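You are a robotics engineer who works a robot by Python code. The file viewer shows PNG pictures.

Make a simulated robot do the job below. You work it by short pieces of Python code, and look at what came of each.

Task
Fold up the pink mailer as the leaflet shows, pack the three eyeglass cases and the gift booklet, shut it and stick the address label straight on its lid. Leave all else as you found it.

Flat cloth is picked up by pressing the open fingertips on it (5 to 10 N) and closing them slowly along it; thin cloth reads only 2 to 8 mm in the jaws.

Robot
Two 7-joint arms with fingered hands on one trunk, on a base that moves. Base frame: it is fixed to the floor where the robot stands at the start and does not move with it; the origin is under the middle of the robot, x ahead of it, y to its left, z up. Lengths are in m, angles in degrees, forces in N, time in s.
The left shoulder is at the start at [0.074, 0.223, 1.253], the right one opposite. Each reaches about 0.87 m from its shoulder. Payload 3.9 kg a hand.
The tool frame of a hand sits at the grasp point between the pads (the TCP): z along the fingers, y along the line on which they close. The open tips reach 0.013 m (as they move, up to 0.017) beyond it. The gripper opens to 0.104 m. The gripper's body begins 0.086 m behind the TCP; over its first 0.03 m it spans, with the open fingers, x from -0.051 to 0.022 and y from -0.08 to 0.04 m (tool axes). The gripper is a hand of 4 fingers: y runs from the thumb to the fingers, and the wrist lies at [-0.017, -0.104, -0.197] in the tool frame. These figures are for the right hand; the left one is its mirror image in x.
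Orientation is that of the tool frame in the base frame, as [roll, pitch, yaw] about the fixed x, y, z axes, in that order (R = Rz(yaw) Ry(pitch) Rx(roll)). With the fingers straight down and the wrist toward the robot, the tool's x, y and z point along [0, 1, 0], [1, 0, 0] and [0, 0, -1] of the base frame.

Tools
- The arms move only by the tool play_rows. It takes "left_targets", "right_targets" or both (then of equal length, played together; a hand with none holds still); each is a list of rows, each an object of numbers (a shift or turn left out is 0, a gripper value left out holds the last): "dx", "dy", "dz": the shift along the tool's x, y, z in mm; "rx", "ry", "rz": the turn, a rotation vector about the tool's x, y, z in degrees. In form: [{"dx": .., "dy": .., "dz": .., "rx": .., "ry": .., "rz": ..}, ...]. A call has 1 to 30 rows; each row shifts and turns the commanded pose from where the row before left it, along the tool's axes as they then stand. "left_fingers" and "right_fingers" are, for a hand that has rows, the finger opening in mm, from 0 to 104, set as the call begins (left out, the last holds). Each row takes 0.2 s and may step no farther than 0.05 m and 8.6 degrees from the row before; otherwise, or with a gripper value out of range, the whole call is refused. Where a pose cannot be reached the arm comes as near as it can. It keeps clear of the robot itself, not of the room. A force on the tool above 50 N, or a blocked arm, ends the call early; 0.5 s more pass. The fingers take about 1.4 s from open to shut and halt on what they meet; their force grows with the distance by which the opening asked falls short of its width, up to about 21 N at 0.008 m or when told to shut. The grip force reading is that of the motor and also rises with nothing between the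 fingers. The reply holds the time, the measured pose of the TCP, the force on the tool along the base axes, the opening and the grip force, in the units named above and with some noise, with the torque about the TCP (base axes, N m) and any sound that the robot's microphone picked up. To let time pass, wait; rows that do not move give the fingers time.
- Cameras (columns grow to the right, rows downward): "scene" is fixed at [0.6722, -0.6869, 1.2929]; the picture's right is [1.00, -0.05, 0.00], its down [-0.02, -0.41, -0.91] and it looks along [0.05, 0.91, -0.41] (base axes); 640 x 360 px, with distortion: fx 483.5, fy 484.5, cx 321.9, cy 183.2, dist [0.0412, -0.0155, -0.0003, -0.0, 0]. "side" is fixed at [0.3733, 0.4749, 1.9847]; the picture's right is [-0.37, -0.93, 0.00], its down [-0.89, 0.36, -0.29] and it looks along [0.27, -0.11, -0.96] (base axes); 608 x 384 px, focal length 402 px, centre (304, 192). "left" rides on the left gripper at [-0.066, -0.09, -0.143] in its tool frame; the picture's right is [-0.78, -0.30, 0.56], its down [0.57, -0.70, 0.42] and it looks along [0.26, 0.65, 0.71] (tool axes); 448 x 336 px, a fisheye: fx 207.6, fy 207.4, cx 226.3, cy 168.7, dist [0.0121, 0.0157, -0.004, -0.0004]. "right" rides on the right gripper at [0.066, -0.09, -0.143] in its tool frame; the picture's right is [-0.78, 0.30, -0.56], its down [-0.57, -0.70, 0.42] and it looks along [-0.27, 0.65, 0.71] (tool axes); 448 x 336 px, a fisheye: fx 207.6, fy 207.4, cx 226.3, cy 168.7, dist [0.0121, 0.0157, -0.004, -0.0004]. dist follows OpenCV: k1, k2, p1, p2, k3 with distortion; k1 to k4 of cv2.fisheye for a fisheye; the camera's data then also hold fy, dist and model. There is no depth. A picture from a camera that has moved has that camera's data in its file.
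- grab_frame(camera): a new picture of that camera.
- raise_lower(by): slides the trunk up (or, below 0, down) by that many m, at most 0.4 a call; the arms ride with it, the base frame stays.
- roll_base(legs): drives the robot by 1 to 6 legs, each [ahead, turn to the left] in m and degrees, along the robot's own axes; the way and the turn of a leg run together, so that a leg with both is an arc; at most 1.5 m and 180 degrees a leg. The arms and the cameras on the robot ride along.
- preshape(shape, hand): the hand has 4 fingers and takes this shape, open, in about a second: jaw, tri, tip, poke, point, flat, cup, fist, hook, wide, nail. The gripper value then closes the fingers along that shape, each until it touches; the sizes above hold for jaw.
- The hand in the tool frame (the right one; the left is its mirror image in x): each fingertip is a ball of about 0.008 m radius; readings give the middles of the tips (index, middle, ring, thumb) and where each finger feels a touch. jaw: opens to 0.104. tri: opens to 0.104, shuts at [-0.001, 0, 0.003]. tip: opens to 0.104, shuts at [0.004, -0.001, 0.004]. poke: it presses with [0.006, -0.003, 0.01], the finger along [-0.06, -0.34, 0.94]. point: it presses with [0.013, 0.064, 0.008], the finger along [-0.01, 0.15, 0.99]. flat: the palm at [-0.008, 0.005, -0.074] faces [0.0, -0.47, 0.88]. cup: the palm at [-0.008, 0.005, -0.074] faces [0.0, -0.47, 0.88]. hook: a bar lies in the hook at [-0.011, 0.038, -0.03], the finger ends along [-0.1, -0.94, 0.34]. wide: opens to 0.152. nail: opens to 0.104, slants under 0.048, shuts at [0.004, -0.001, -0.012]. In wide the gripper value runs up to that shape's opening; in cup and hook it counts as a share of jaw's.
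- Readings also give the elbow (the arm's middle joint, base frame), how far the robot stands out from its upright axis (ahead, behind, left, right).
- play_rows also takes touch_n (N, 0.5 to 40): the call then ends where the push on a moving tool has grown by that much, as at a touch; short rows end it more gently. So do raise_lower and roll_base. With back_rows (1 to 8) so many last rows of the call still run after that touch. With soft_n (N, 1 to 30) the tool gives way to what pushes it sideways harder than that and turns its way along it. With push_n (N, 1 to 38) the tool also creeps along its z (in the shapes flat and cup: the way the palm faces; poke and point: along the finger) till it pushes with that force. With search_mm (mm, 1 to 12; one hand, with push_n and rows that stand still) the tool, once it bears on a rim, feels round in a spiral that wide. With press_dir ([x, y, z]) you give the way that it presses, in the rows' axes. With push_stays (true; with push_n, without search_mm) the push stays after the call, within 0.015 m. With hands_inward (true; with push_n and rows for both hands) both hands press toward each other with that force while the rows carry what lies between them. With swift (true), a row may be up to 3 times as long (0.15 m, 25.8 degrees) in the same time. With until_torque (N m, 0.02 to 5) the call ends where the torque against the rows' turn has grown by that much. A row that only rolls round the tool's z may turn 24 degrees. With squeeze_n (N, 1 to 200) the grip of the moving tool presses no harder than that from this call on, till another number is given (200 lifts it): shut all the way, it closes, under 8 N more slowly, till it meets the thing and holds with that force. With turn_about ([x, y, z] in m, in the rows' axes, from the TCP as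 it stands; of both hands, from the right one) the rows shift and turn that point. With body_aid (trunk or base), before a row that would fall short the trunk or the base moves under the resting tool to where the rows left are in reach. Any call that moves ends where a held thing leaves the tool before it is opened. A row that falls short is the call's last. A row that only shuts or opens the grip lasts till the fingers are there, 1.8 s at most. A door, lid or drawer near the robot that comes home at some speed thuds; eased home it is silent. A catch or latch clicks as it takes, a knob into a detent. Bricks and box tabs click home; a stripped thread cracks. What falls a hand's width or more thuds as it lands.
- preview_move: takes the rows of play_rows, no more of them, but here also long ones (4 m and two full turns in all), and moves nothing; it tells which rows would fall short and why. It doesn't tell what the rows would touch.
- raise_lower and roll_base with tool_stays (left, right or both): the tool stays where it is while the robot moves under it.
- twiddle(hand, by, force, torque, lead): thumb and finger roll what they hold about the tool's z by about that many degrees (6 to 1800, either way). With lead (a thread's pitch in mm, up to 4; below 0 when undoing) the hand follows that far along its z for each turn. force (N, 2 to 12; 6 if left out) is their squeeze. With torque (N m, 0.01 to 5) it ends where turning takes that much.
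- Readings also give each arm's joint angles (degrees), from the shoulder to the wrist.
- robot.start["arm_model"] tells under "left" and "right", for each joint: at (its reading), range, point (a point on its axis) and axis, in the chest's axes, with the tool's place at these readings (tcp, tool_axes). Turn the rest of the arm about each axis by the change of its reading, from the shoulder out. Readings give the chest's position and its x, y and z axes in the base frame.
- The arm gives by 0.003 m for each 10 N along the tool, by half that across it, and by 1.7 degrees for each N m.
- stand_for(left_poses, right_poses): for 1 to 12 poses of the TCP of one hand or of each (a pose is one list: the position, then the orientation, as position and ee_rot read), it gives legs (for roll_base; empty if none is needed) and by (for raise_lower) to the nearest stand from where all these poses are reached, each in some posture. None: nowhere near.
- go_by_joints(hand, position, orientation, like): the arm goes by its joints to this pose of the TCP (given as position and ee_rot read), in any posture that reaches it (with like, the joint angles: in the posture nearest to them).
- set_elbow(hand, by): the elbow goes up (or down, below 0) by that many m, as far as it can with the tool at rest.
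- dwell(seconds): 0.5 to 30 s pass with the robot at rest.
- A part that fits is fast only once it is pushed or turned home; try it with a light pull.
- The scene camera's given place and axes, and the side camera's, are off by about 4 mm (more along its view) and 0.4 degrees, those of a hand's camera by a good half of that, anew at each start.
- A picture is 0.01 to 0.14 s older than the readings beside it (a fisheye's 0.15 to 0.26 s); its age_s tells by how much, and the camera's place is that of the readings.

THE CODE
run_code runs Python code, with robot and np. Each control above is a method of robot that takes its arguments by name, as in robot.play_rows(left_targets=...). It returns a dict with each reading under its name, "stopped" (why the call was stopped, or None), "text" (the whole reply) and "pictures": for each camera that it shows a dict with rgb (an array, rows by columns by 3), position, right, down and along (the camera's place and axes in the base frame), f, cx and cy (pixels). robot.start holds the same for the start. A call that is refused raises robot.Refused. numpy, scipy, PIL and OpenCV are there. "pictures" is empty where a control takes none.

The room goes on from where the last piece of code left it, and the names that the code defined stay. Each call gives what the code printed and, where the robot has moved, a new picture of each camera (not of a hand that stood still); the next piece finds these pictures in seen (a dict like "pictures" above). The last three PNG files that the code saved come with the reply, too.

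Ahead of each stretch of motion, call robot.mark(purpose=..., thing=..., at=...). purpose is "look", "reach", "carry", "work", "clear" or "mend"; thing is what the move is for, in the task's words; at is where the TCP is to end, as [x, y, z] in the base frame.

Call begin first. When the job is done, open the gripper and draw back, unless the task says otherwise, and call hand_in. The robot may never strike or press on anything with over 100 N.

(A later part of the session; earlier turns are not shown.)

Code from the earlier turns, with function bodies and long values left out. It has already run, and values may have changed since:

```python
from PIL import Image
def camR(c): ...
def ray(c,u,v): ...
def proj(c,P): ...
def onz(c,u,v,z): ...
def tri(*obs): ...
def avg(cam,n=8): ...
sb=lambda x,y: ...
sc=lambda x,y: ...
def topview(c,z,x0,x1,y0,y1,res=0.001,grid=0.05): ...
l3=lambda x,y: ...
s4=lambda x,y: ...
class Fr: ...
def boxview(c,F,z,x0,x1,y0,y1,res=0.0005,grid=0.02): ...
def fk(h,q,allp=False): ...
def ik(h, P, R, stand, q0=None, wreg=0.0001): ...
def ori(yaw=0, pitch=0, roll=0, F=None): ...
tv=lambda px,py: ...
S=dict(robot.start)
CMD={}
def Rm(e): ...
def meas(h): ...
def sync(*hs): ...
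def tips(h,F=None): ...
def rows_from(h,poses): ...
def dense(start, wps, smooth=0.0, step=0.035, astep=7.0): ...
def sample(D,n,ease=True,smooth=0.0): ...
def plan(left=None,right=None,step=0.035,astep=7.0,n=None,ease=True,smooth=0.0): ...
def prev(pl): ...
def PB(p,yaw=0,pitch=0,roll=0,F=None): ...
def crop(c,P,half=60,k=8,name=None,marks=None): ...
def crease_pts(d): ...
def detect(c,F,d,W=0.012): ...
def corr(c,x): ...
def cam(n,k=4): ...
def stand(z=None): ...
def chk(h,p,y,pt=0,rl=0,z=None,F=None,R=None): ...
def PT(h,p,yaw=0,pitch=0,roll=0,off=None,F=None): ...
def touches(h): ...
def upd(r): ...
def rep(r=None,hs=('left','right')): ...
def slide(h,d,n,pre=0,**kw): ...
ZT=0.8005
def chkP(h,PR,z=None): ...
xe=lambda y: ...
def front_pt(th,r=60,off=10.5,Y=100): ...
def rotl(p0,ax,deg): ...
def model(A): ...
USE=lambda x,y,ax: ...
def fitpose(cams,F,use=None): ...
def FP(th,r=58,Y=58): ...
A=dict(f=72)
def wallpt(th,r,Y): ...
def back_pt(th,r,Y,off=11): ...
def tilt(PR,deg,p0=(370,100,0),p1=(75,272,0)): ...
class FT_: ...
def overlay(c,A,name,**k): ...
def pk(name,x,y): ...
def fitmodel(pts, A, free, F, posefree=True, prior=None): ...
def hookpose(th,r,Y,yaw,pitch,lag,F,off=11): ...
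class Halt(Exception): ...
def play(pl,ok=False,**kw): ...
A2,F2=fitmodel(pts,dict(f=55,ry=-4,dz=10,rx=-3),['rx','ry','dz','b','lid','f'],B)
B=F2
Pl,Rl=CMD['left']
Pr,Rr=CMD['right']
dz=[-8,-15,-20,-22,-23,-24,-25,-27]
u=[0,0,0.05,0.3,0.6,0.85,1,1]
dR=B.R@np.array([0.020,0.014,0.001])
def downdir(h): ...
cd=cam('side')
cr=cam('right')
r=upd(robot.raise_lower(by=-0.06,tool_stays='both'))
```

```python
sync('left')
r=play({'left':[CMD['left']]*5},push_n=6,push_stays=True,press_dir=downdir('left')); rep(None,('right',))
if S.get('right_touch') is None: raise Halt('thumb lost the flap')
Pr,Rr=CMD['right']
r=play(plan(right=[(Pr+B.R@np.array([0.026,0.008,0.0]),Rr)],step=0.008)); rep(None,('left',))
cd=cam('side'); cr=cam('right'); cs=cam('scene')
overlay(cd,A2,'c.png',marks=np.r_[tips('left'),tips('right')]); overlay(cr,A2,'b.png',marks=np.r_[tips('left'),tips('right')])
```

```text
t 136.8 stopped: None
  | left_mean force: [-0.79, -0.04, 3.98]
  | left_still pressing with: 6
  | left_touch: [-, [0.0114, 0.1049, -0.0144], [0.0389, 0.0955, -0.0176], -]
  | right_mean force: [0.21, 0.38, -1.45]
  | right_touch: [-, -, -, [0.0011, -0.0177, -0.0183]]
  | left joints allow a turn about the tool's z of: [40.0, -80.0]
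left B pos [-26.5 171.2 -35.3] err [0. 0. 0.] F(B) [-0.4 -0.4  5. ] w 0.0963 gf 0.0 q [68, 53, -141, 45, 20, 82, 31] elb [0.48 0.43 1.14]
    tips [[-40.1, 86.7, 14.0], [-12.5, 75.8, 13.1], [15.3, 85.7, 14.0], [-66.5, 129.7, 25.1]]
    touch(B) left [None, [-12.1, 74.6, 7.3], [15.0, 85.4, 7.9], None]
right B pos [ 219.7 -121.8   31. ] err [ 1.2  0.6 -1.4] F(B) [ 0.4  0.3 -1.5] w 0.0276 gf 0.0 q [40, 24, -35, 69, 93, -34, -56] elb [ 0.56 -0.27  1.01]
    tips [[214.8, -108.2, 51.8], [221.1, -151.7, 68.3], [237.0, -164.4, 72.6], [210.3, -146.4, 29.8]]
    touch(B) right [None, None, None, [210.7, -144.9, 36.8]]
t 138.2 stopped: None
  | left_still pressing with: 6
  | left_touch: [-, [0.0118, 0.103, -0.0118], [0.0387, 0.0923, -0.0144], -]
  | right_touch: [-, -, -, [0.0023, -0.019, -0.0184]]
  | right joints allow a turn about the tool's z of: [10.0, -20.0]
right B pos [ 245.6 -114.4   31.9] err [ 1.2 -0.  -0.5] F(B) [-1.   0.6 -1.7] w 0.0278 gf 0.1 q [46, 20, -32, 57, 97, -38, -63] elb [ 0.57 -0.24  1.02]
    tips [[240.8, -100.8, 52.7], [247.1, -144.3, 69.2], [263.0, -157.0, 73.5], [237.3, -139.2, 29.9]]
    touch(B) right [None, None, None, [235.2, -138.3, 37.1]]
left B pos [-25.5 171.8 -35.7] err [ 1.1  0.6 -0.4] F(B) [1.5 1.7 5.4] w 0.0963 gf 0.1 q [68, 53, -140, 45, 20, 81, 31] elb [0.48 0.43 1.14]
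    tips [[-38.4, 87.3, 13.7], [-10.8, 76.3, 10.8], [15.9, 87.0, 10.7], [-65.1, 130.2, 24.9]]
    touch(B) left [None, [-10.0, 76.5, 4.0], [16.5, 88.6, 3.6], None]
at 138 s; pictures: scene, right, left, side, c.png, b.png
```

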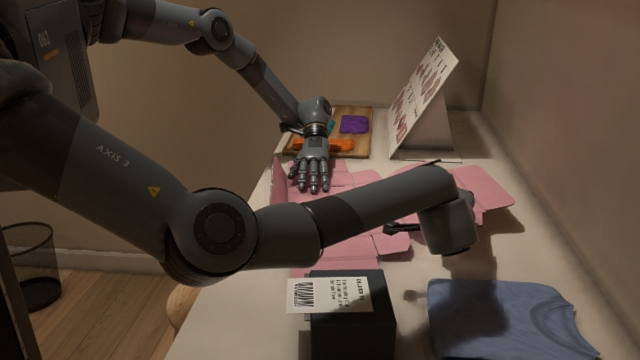

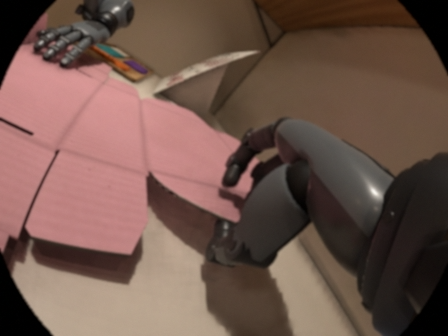

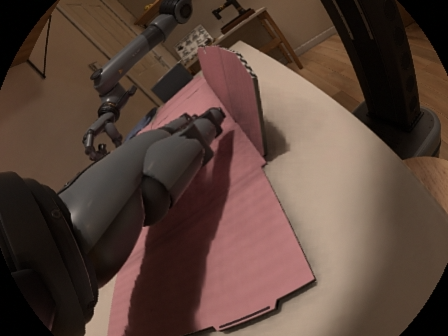

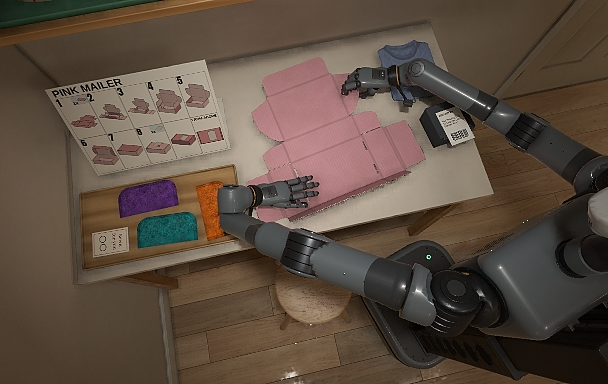

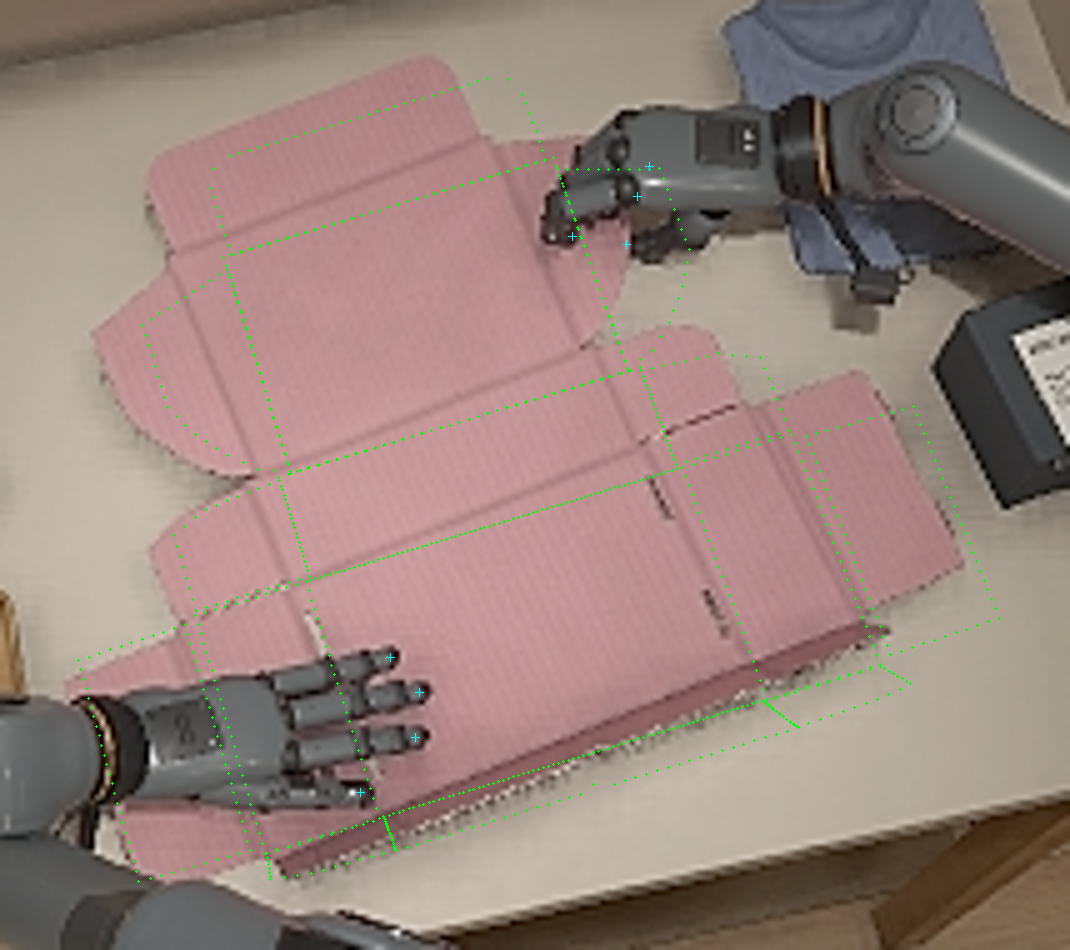

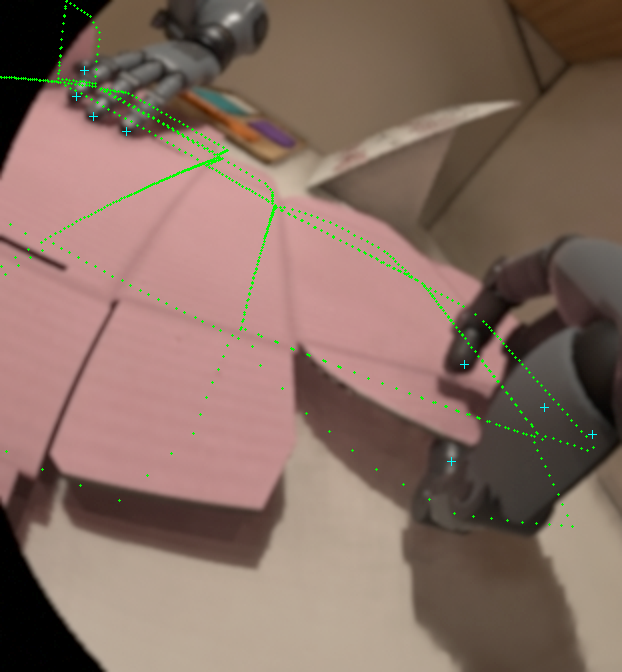

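```python
sync('left')
r=play({'left':[CMD['left']]*5},push_n=18,push_stays=True,press_dir=downdir('left')); rep(None,('right',))
cd=cam('side'); cr=cam('right'); cs=cam('scene')
B=fitpose([cd,cs],Fr(0.727,0.228,1.5,ZT),use=lambda x,y,ax:-0.07<x<0.085)
A2=dict(f=60,b=10,lid=4,dR=12); rep()
overlay(cd,A2,'c.png',marks=np.r_[tips('left'),tips('right')]); overlay(cr,A2,'b.png',marks=np.r_[tips('left'),tips('right')])
```

```text
t 139.8 stopped: None
  | left_mean force: [1.93, 2.3, 9.04]
  | left_still pressing with: 18
  | left_touch: [[-0.0177, 0.0961, -0.0212], [0.0111, 0.1064, -0.0175], [0.0391, 0.0962, -0.0204], -]
  | right_mean force: [-0.62, -0.52, -2.43]
  | right_touch: [-, -, -, [0.0018, -0.0189, -0.0188]]
  | left joints allow a turn about the tool's z of: [20.0, -80.0]
left B pos [-26.6 172.  -43.7] err [0. 0. 0.] F(B) [ 1.1  0.7 12.2] w 0.0 gf 0.1 q [65, 50, -140, 40, 22, 84, 31] elb [0.48 0.42 1.13]
    tips [[-40.7, 86.1, 9.1], [-12.8, 75.0, 9.9], [15.1, 87.2, 10.7], [-66.9, 131.6, 17.3]]
    touch(B) left [[-41.5, 85.8, 4.7], [-12.4, 75.9, 4.4], [15.2, 87.5, 4.4], None]
right B pos [ 245.1 -114.6   31.6] err [ 0.7 -0.2 -0.8] F(B) [-0.6 -0.9 -2.5] w 0.0278 gf 0.0 q [46, 20, -32, 57, 97, -38, -63] elb [ 0.57 -0.24  1.02]
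    tips [[240.3, -100.9, 52.4], [246.6, -144.5, 68.9], [262.5, -157.2, 73.2], [236.8, -139.3, 29.6]]
    touch(B) right [None, None, None, [235.1, -138.7, 37.2]]
fit [0.732  0.2254 1.3825] 9 0.08664531900065553
left B pos [-23.  173.1 -43.7] err [0. 0. 0.] F(B) [ 1.2  0.6 12.2] w 0.0 gf 0.1 q [65, 50, -140, 40, 22, 84, 31] elb [0.48 0.42 1.13]
    tips [[-46.9, 89.4, 9.1], [-20.4, 75.1, 9.9], [8.7, 84.1, 10.7], [-67.7, 137.6, 17.3]]
right B pos [ 214.  -142.7   31.6] err [ 0.6 -0.2 -0.8] F(B) [-0.7 -0.8 -2.5] w 0.0278 gf 0.0 q [46, 20, -32, 57, 97, -38, -63] elb [ 0.57 -0.24  1.02]
    tips [[210.8, -128.6, 52.4], [212.1, -172.6, 68.9], [226.4, -187.0, 73.2], [202.9, -166.3, 29.6]]
    touch(B) left [[-47.8, 89.2, 4.7], [-19.9, 76.0, 4.4], [8.8, 84.4, 4.4], None]
    touch(B) right [None, None, None, [201.3, -165.5, 37.2]]
at 140 s; pictures: scene, left, side, c.png, b.png
```

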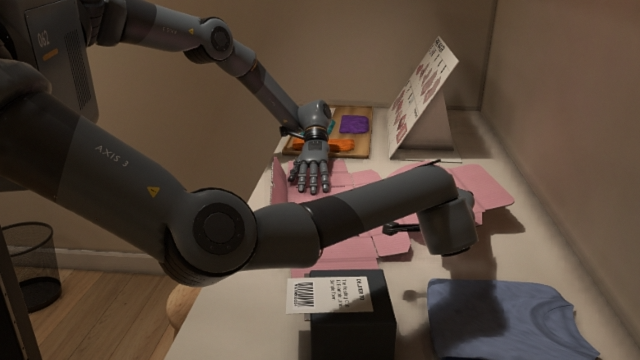

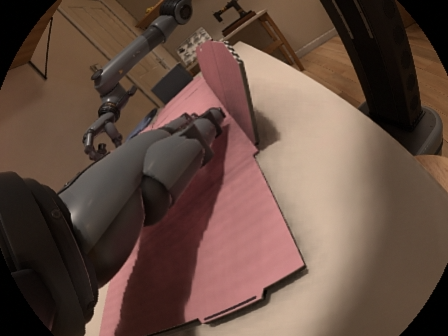

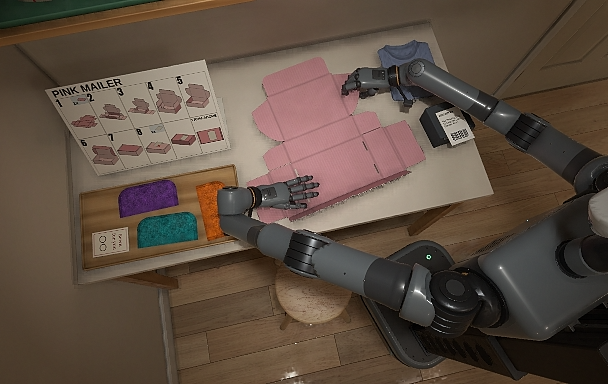

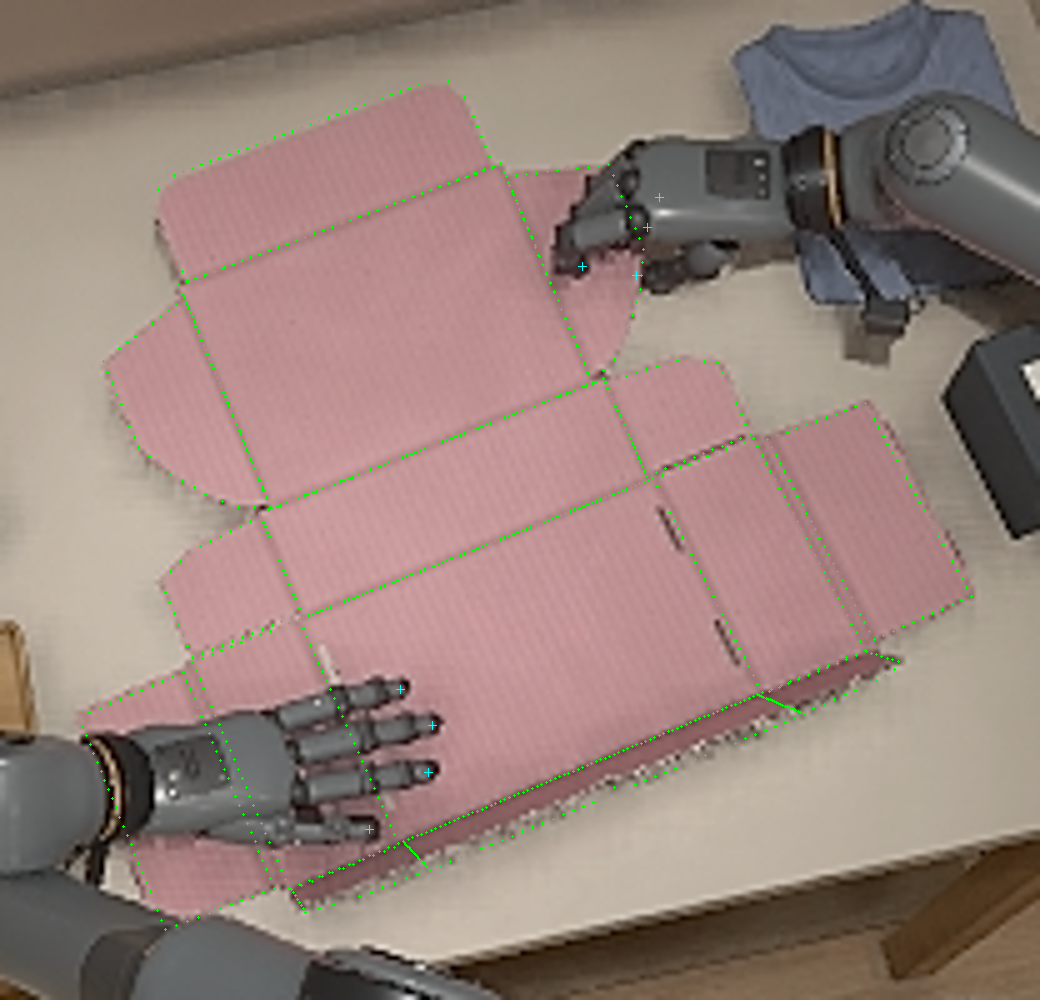

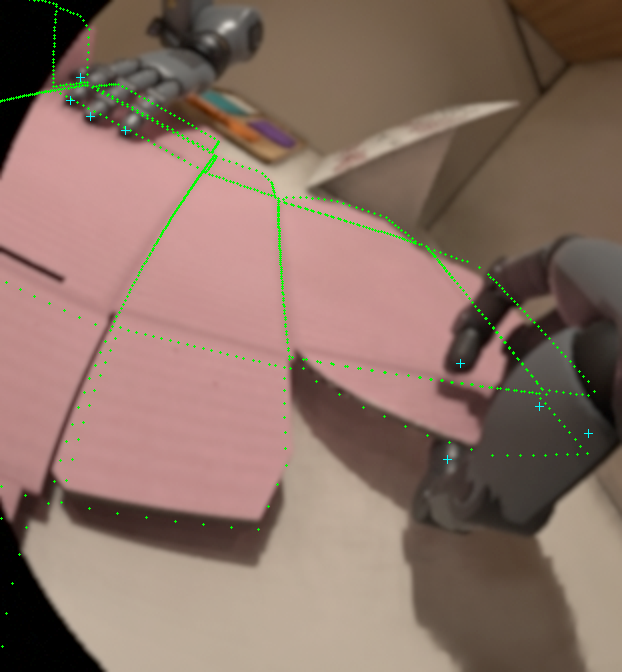

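```python
Pr,Rr=CMD['right']
path=[(0,0,-3),(0,1,-6),(0,5,-7),(0,10,-7),(1,15,-6),(2,18,-3),(2,18,0)]
robot.mark(purpose='work',thing='pink mailer: fold the back wall up',at=(Pr+B.R@np.array([0.002,0.018,0])).tolist())
r=play({'right':[(Pr+B.R@np.array(p)/1000,Rr) for p in path]},hold=2); rep(None,('left',))
cd=cam('side'); cr=cam('right'); cs=cam('scene')
overlay(cd,A2,'c.png',marks=np.r_[tips('left'),tips('right')]); overlay(cr,A2,'b.png',marks=np.r_[tips('left'),tips('right')])
```

```text
t 142.1 stopped: None
  | left_mean force: [1.56, 0.77, 18.08]
  | left_still pressing with: 18
  | left_touch: [[-0.0172, 0.0941, -0.0191], [0.0108, 0.1038, -0.0149], [0.0392, 0.0946, -0.0178], -]
  | right_mean force: [0.13, -1.0, -2.44]
  | right_touch: [-, -, -, [0.0029, -0.0193, -0.0178]]
  | right joints allow a turn about the tool's z of: [10.0, -20.0]
right B pos [ 216.3 -125.4   32.4] err [ 0.9 -1.   0. ] F(B) [ 0.4 -0.8 -2. ] w 0.0277 gf 0.2 q [48, 17, -32, 54, 96, -37, -64] elb [ 0.58 -0.22  1.03]
    tips [[212.9, -111.4, 53.2], [214.1, -155.4, 69.6], [228.4, -169.8, 74.0], [205.1, -149.1, 30.3]]
    touch(B) right [None, None, None, [202.6, -147.6, 36.9]]
left B pos [-22.7 171.9 -45.5] err [ 0.3 -1.2 -1.8] F(B) [ 1.8 -0.  17.5] w 0.0958 gf 0.0 q [64, 50, -140, 37, 23, 86, 30] elb [0.49 0.42 1.12]
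    tips [[-46.5, 90.5, 6.9], [-19.8, 76.5, 7.2], [8.7, 85.2, 6.9], [-67.5, 137.5, 16.0]]
    touch(B) left [[-46.8, 90.0, 1.8], [-19.6, 77.5, 1.2], [9.4, 85.0, 1.5], None]
at 142 s; pictures: scene, right, left, side, c.png, b.png
```

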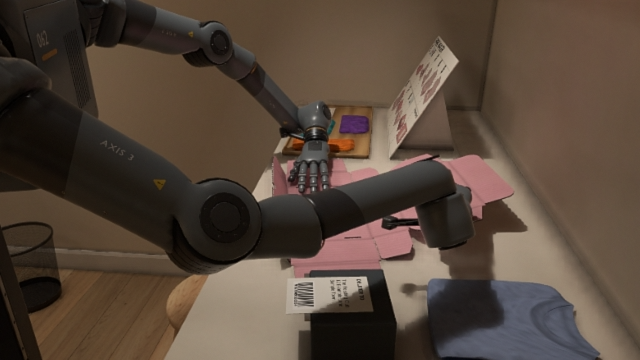

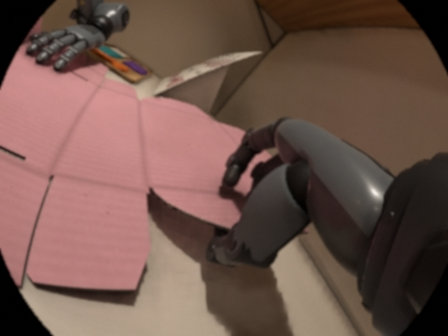

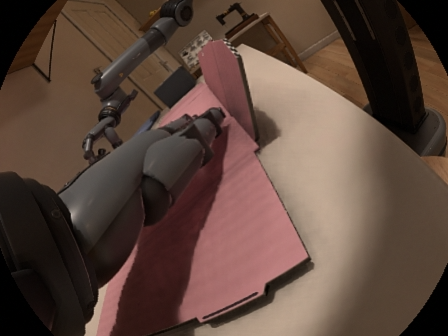

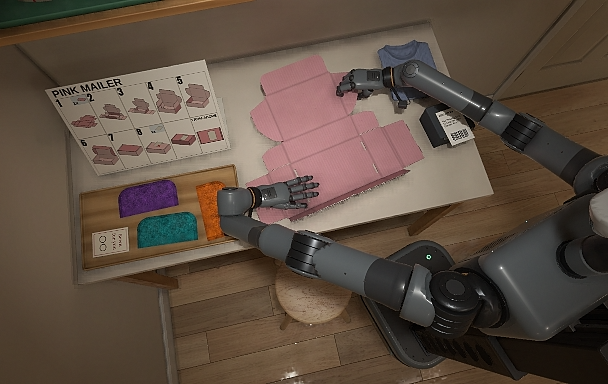

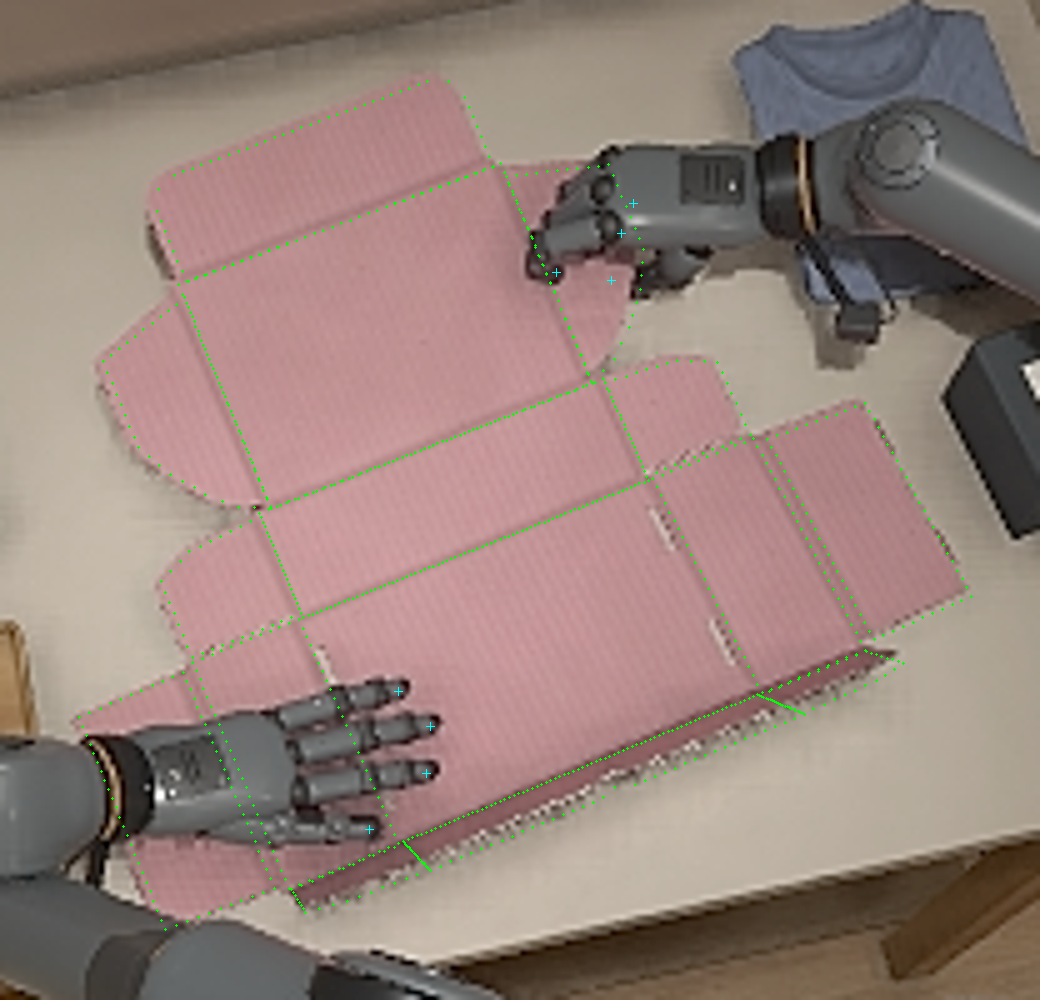

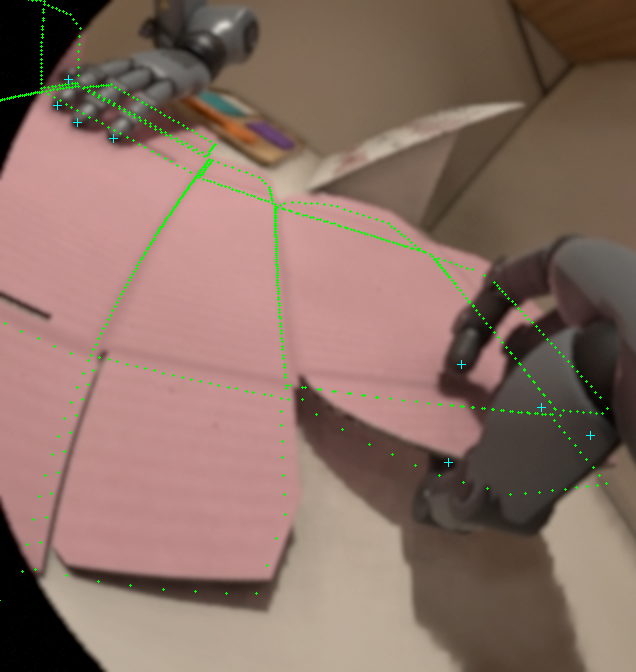

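```python
B=fitpose([cd,cs],B,use=lambda x,y,ax:-0.07<x<0.085)
rep(None,('right',))
P,R=CMD['right']; Rb=B.R.T@R; print('yaw',np.degrees(np.arctan2(Rb[1,1],Rb[0,1])),'pitch',np.degrees(np.arcsin(Rb[2,1])))
def hk(th): return hookpose(th,128,np.interp(th,[18,40],[-148,-145]),np.interp(th,[18,80],[67,85]),np.interp(th,[18,50],[35,43]),np.interp(th,[18,80],[16,22]),B)
q=np.array(S['right_joint angles'])
for th in (18,30,45,60,72,85):
    P,R=hk(th); q,e,ea,pt=ik('right',P,R,stand(),q)
    print(th,q.round(),round(e*1000,1),round(ea,1),'wrist',(B.b(pt[5])*1000).round(),'cam',(B.b(P+R@[0.066,-0.09,-0.143])*1000).round(),'elb',pt[3].round(2))
pl=plan(right=[hk(t) for t in (20,28,36,44,52,60,68,76,85)],step=0.016,astep=6)
prev(pl)
```

```text
fit [0.733  0.2283 2.0461] 11 0.057393376766939896
right B pos [ 213.7 -130.8   32.4] err [ 0.9 -1.   0. ] F(B) [ 0.4 -0.8 -2. ] w 0.0277 gf 0.2 q [48, 17, -32, 54, 96, -37, -64] elb [ 0.58 -0.22  1.03]
    tips [[210.5, -116.7, 53.2], [211.2, -160.7, 69.6], [225.3, -175.3, 74.0], [202.3, -154.3, 30.3]]
    touch(B) right [None, None, None, [199.8, -152.8, 36.9]]
yaw 64.3021432037459 pitch 33.00000000000001
18 [ 50.  14. -27.  46. 101. -41. -75.] 0.0 0.0 wrist [ 152. -307.  137.] cam [  94. -236.  100.] elb [ 0.58 -0.2   1.03]
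30 [ 44.  16. -24.  59. 102. -41. -85.] 0.0 0.0 wrist [ 134. -314.  144.] cam [  80. -244.   98.] elb [ 0.56 -0.23  1.01]
45 [  37.   17.  -21.   70.  105.  -44. -100.] 0.0 0.0 wrist [ 112. -321.  151.] cam [  65. -254.   93.] elb [ 0.54 -0.24  0.99]
60 [  31.   18.  -20.   80.  105.  -46. -111.] 0.0 0.0 wrist [  86. -324.  161.] cam [  49. -262.   92.] elb [ 0.52 -0.26  0.97]
72 [  27.   20.  -21.   89.  103.  -46. -118.] 0.0 0.0 wrist [  61. -325.  169.] cam [  35. -268.   92.] elb [ 0.5  -0.27  0.96]
85 [  21.   21.  -22.   98.  100.  -45. -127.] 0.0 0.0 wrist [  27. -325.  169.] cam [  18. -271.   85.] elb [ 0.48 -0.29  0.95]
13 rows; every row is in reach
right fingertips at the last pose, as now bent (base frame): [[0.807, 0.126, 0.94], [0.808, 0.083, 0.959], [0.814, 0.074, 0.977], [0.836, 0.093, 0.933]]
at 142 s; pictures: scene, side
```

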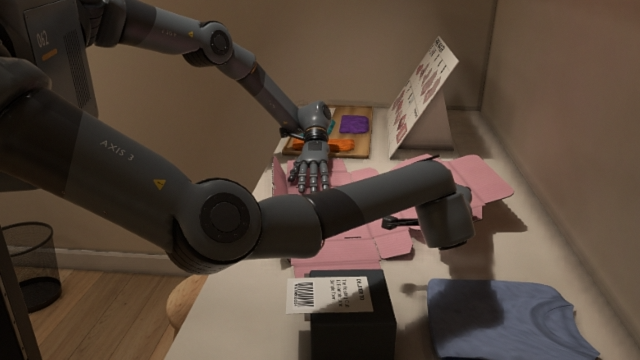

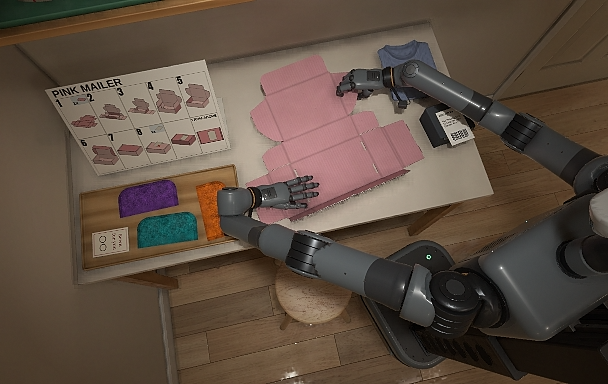

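```python
def hk(th): return hookpose(th,128,np.interp(th,[18,40],[-152,-149]),np.interp(th,[18,80],[67,85]),np.interp(th,[18,50],[35,43]),np.interp(th,[18,80],[16,22]),B)
robot.mark(purpose='work',thing='pink mailer: fold the back wall up',at=hk(90)[0].tolist())
pl=plan(right=[hk(t) for t in (20,28,36,44,52,60,68,76,84,90)],step=0.016,astep=6)
r=play(pl,rf=42,hold=2); rep(None,('left',))
cd=cam('side'); cr=cam('right'); cs=cam('scene')
A2=dict(f=60,b=80,lid=5,dR=12)
overlay(cd,A2,'c.png',marks=np.r_[tips('left'),tips('right')]); overlay(cs,A2,'b.png',marks=np.r_[tips('left'),tips('right')])
```

```text
t 145.8 stopped: None
  | left_mean force: [1.14, 1.17, 18.26]
  | left_still pressing with: 18
  | left_touch: [[-0.017, 0.0939, -0.0198], [0.0107, 0.1052, -0.0157], [0.0392, 0.0953, -0.0186], -]
  | right_mean force: [1.67, -3.17, -1.59]
  | right_touch: [-, -, -, [-0.0002, -0.0392, -0.0408]]
  | right joints allow a turn about the tool's z of: [100.0, -270.0]
right B pos [  81.5 -118.1  139.5] err [ 1.  -0.3  1.8] F(B) [ 1.7 -2.6 -2.7] w 0.0421 gf 0.0 q [18, 22, -22, 101, 100, -45, -133] elb [ 0.46 -0.29  0.94]
    tips [[53.6, -105.0, 141.1], [55.0, -152.9, 158.8], [59.1, -162.1, 177.0], [90.0, -148.7, 132.5]]
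    touch(B) right [None, None, None, [77.0, -174.4, 136.6]]
left B pos [-22.2 169.4 -45.2] err [-0.  -1.1 -1.5] F(B) [ 0.3  1.  19.4] w 0.0958 gf 0.2 q [64, 50, -140, 37, 23, 86, 30] elb [0.48 0.42 1.12]
    tips [[-47.1, 88.5, 7.4], [-20.2, 74.7, 5.9], [8.1, 81.5, 8.7], [-67.3, 135.8, 16.4]]
    touch(B) left [[-47.1, 88.4, 2.9], [-20.6, 74.0, 2.9], [8.7, 81.7, 2.9], None]
at 146 s; pictures: scene, right, side, c.png, b.png
```

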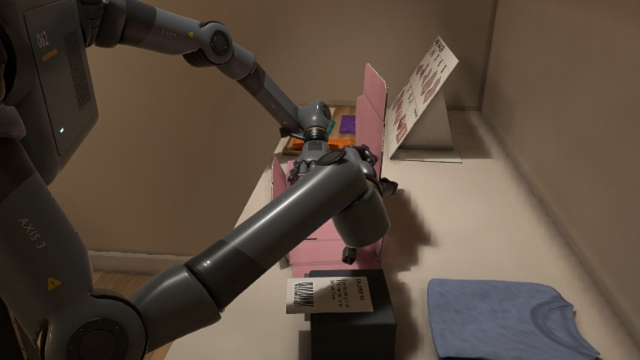

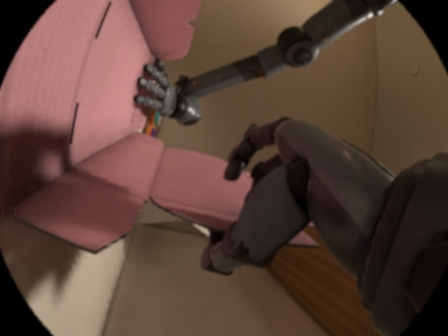

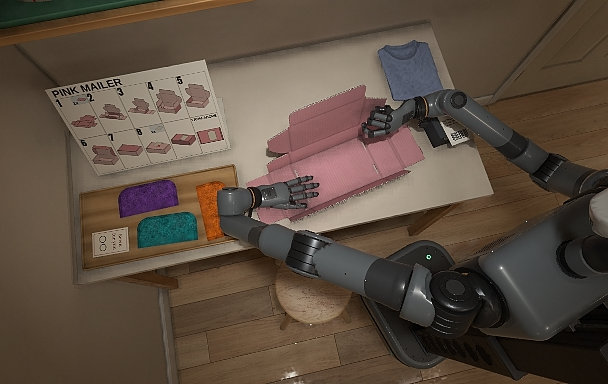

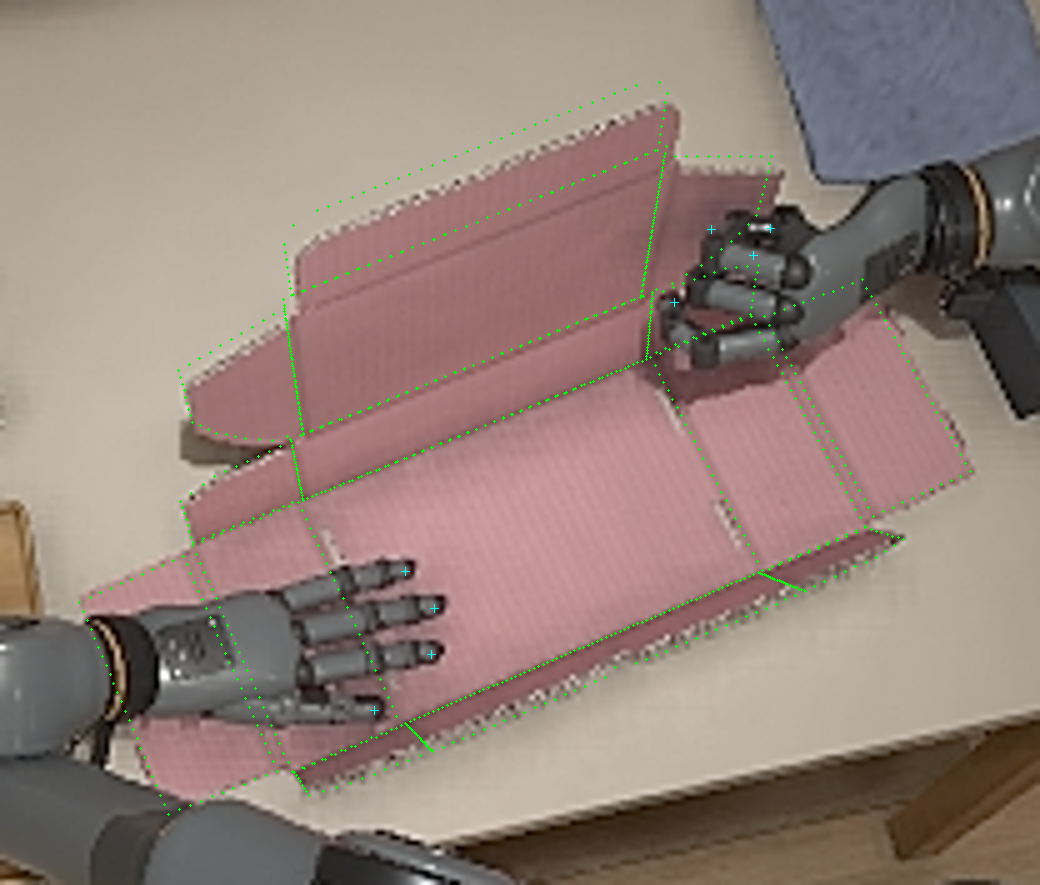

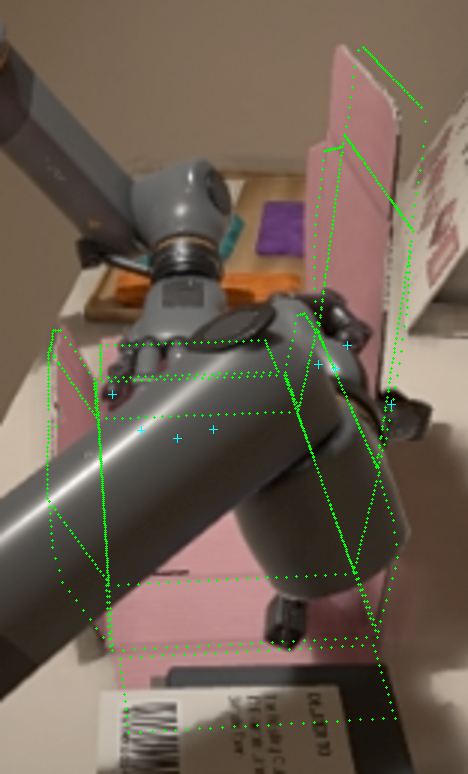

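```python
def hk2(th,Y): return hookpose(th,128,Y,np.interp(th,[18,80],[67,85]),np.interp(th,[18,50],[35,43]),np.interp(th,[18,80],[16,22]),B)
robot.mark(purpose='clear',thing='pink mailer: lid flap',at=hk2(42,-260)[0].tolist())
pl=plan(right=[hk2(76,-151),hk2(60,-154),hk2(48,-157),hk2(41,-165),hk2(40,-215),PT('right',(165,-262,85),62,25)],step=0.022,astep=7,smooth=0.4)
prev(pl)
r=play(pl); rep(None,('left',))
cd=cam('side'); cr=cam('right'); cs=cam('scene')
A2=dict(f=60,b=36,lid=3,dR=5)
overlay(cr,A2,'c.png',marks=np.r_[tips('left'),tips('right')]); overlay(cs,A2,'b.png',marks=np.r_[tips('left'),tips('right')])
```

```text
15 rows; every row is in reach
right fingertips at the last pose, as now bent (base frame): [[0.924, 0.025, 0.909], [0.925, -0.022, 0.928], [0.939, -0.037, 0.934], [0.909, -0.027, 0.887]]
t 150.0 stopped: None
  | left_still pressing with: 18
  | left_touch: [[-0.0165, 0.094, -0.0181], [0.0104, 0.1037, -0.0159], [0.0388, 0.0942, -0.0177], -]
  | right joints allow a turn about the tool's z of: [190.0, -60.0]
right B pos [ 182.3 -229.7   87.3] err [0.4 3.2 0.8] F(B) [-0.2 -0.3 -0.7] w 0.0415 gf 0.1 q [40, 39, -36, 84, 84, -40, -35] elb [ 0.56 -0.33  1.03]
    tips [[182.8, -207.5, 108.6], [181.2, -254.6, 128.1], [195.0, -269.2, 133.4], [166.3, -258.0, 86.9]]
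left B pos [-22.2 169.1 -45.1] err [-0.  -1.4 -1.4] F(B) [ 0.6  0.7 19. ] w 0.0 gf 0.1 q [64, 50, -140, 38, 23, 86, 30] elb [0.48 0.42 1.12]
    tips [[-47.1, 88.2, 7.5], [-20.2, 74.4, 6.0], [8.6, 81.7, 7.3], [-67.3, 135.5, 16.5]]
    touch(B) left [[-46.7, 87.4, 1.4], [-20.8, 75.2, 2.7], [8.4, 82.2, 1.8], None]
at 150 s; pictures: scene, right, left, side, c.png, b.png
```

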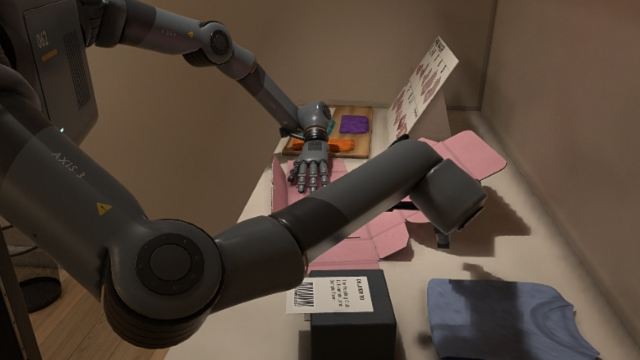

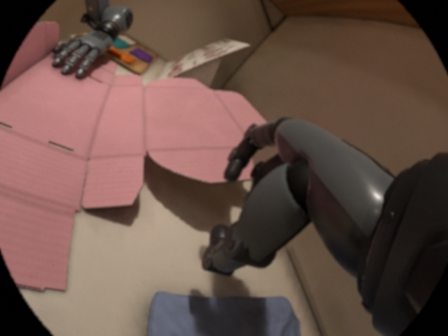

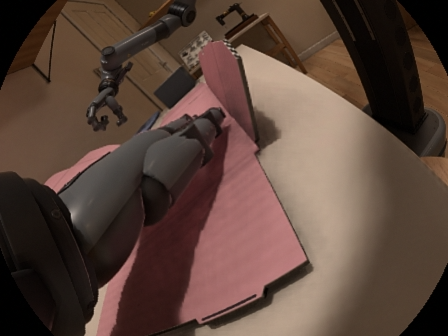

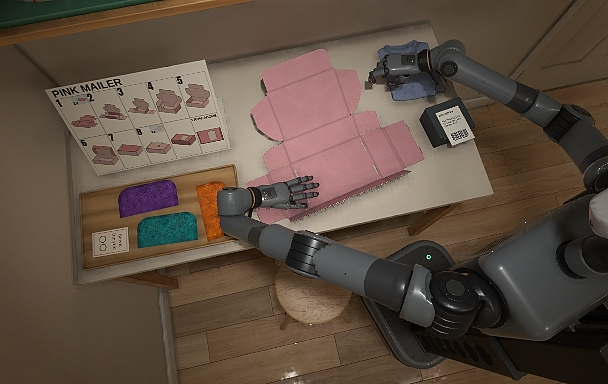

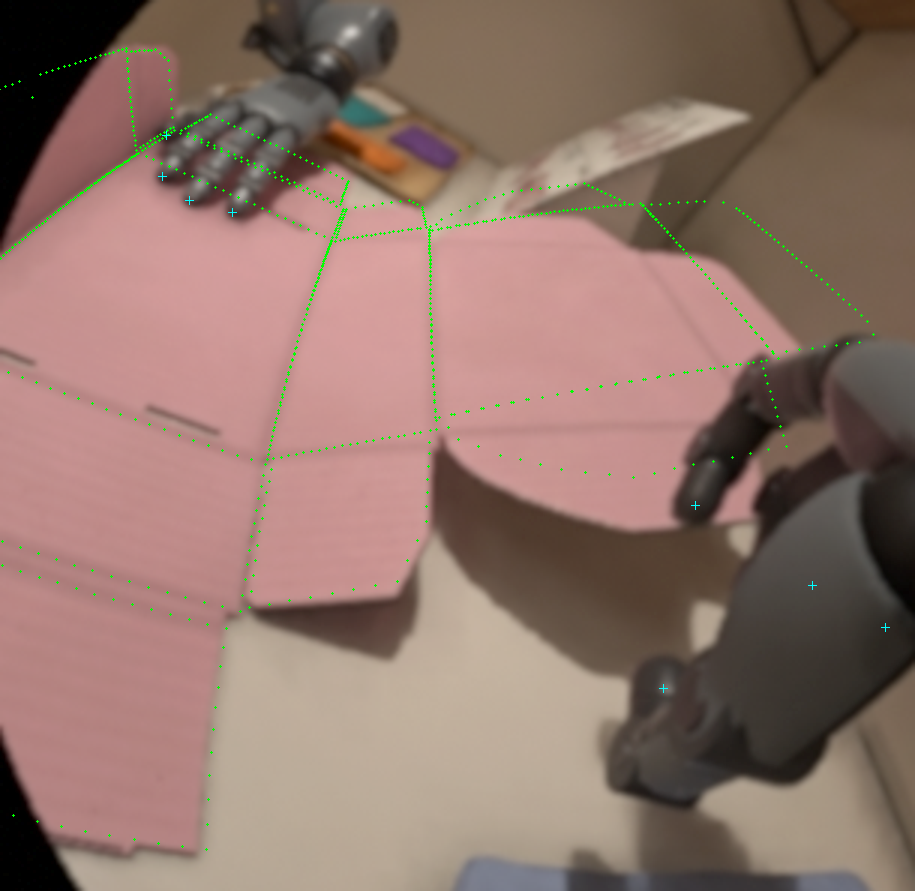

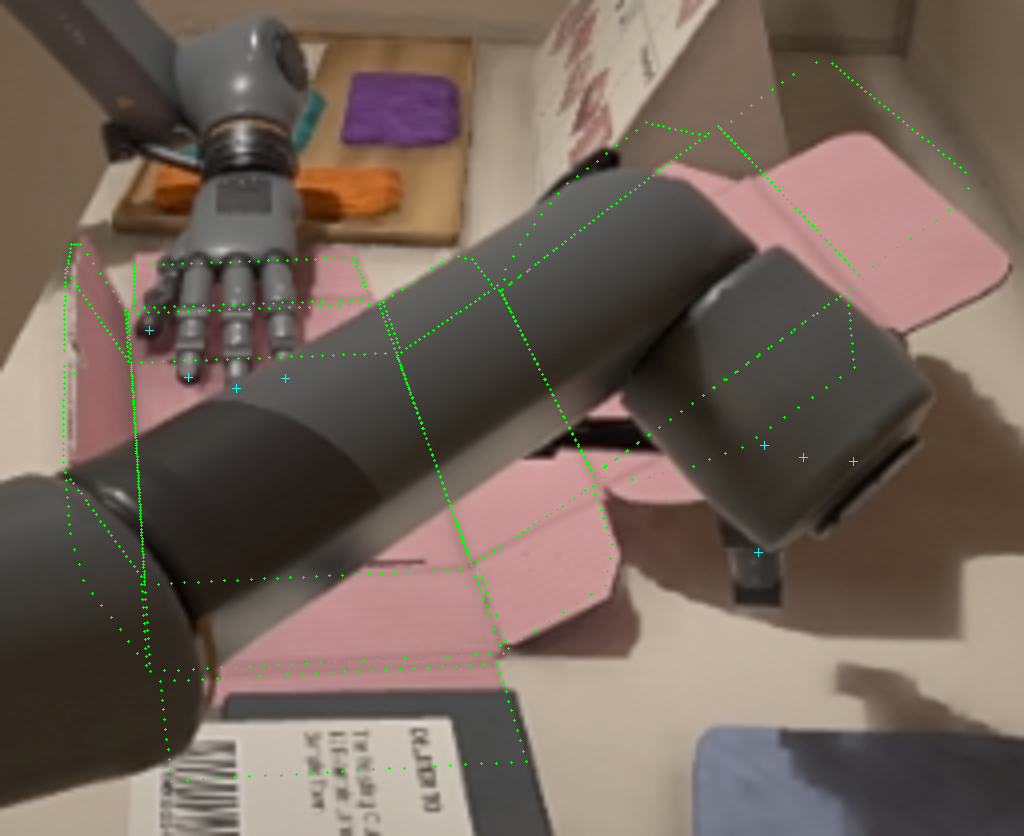

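```python
cs=cam('side');cc_=cam('scene');cl=cam('left');cr=cam('right')
Image.fromarray(cs['rgb'].astype(np.uint8)).resize((1216,768),Image.LANCZOS).save('a.png')
Image.fromarray(cc_['rgb'].astype(np.uint8)).resize((1280,720),Image.LANCZOS).save('b.png')
Image.fromarray(np.hstack([cl['rgb'],cr['rgb']]).astype(np.uint8)).resize((1792,672),Image.LANCZOS).save('c.png')
rep()
print(A)
```

```text
left B pos [-22.2 169.1 -45.1] err [-0.  -1.4 -1.4] F(B) [ 0.6  0.7 19. ] w 0.0 gf 0.1 q [64, 50, -140, 38, 23, 86, 30] elb [0.48 0.42 1.12]
    tips [[-47.1, 88.2, 7.5], [-20.2, 74.4, 6.0], [8.6, 81.7, 7.3], [-67.3, 135.5, 16.5]]
right B pos [ 182.3 -229.7   87.3] err [0.4 3.2 0.8] F(B) [-0.2 -0.3 -0.7] w 0.0415 gf 0.1 q [40, 39, -36, 84, 84, -40, -35] elb [ 0.56 -0.33  1.03]
    tips [[182.8, -207.5, 108.6], [181.2, -254.6, 128.1], [195.0, -269.2, 133.4], [166.3, -258.0, 86.9]]
    touch(B) left [[-46.7, 87.4, 1.4], [-20.8, 75.2, 2.7], [8.4, 82.2, 1.8], None]
{'f': 72}
at 150 s; pictures: a.png, b.png, c.png
```

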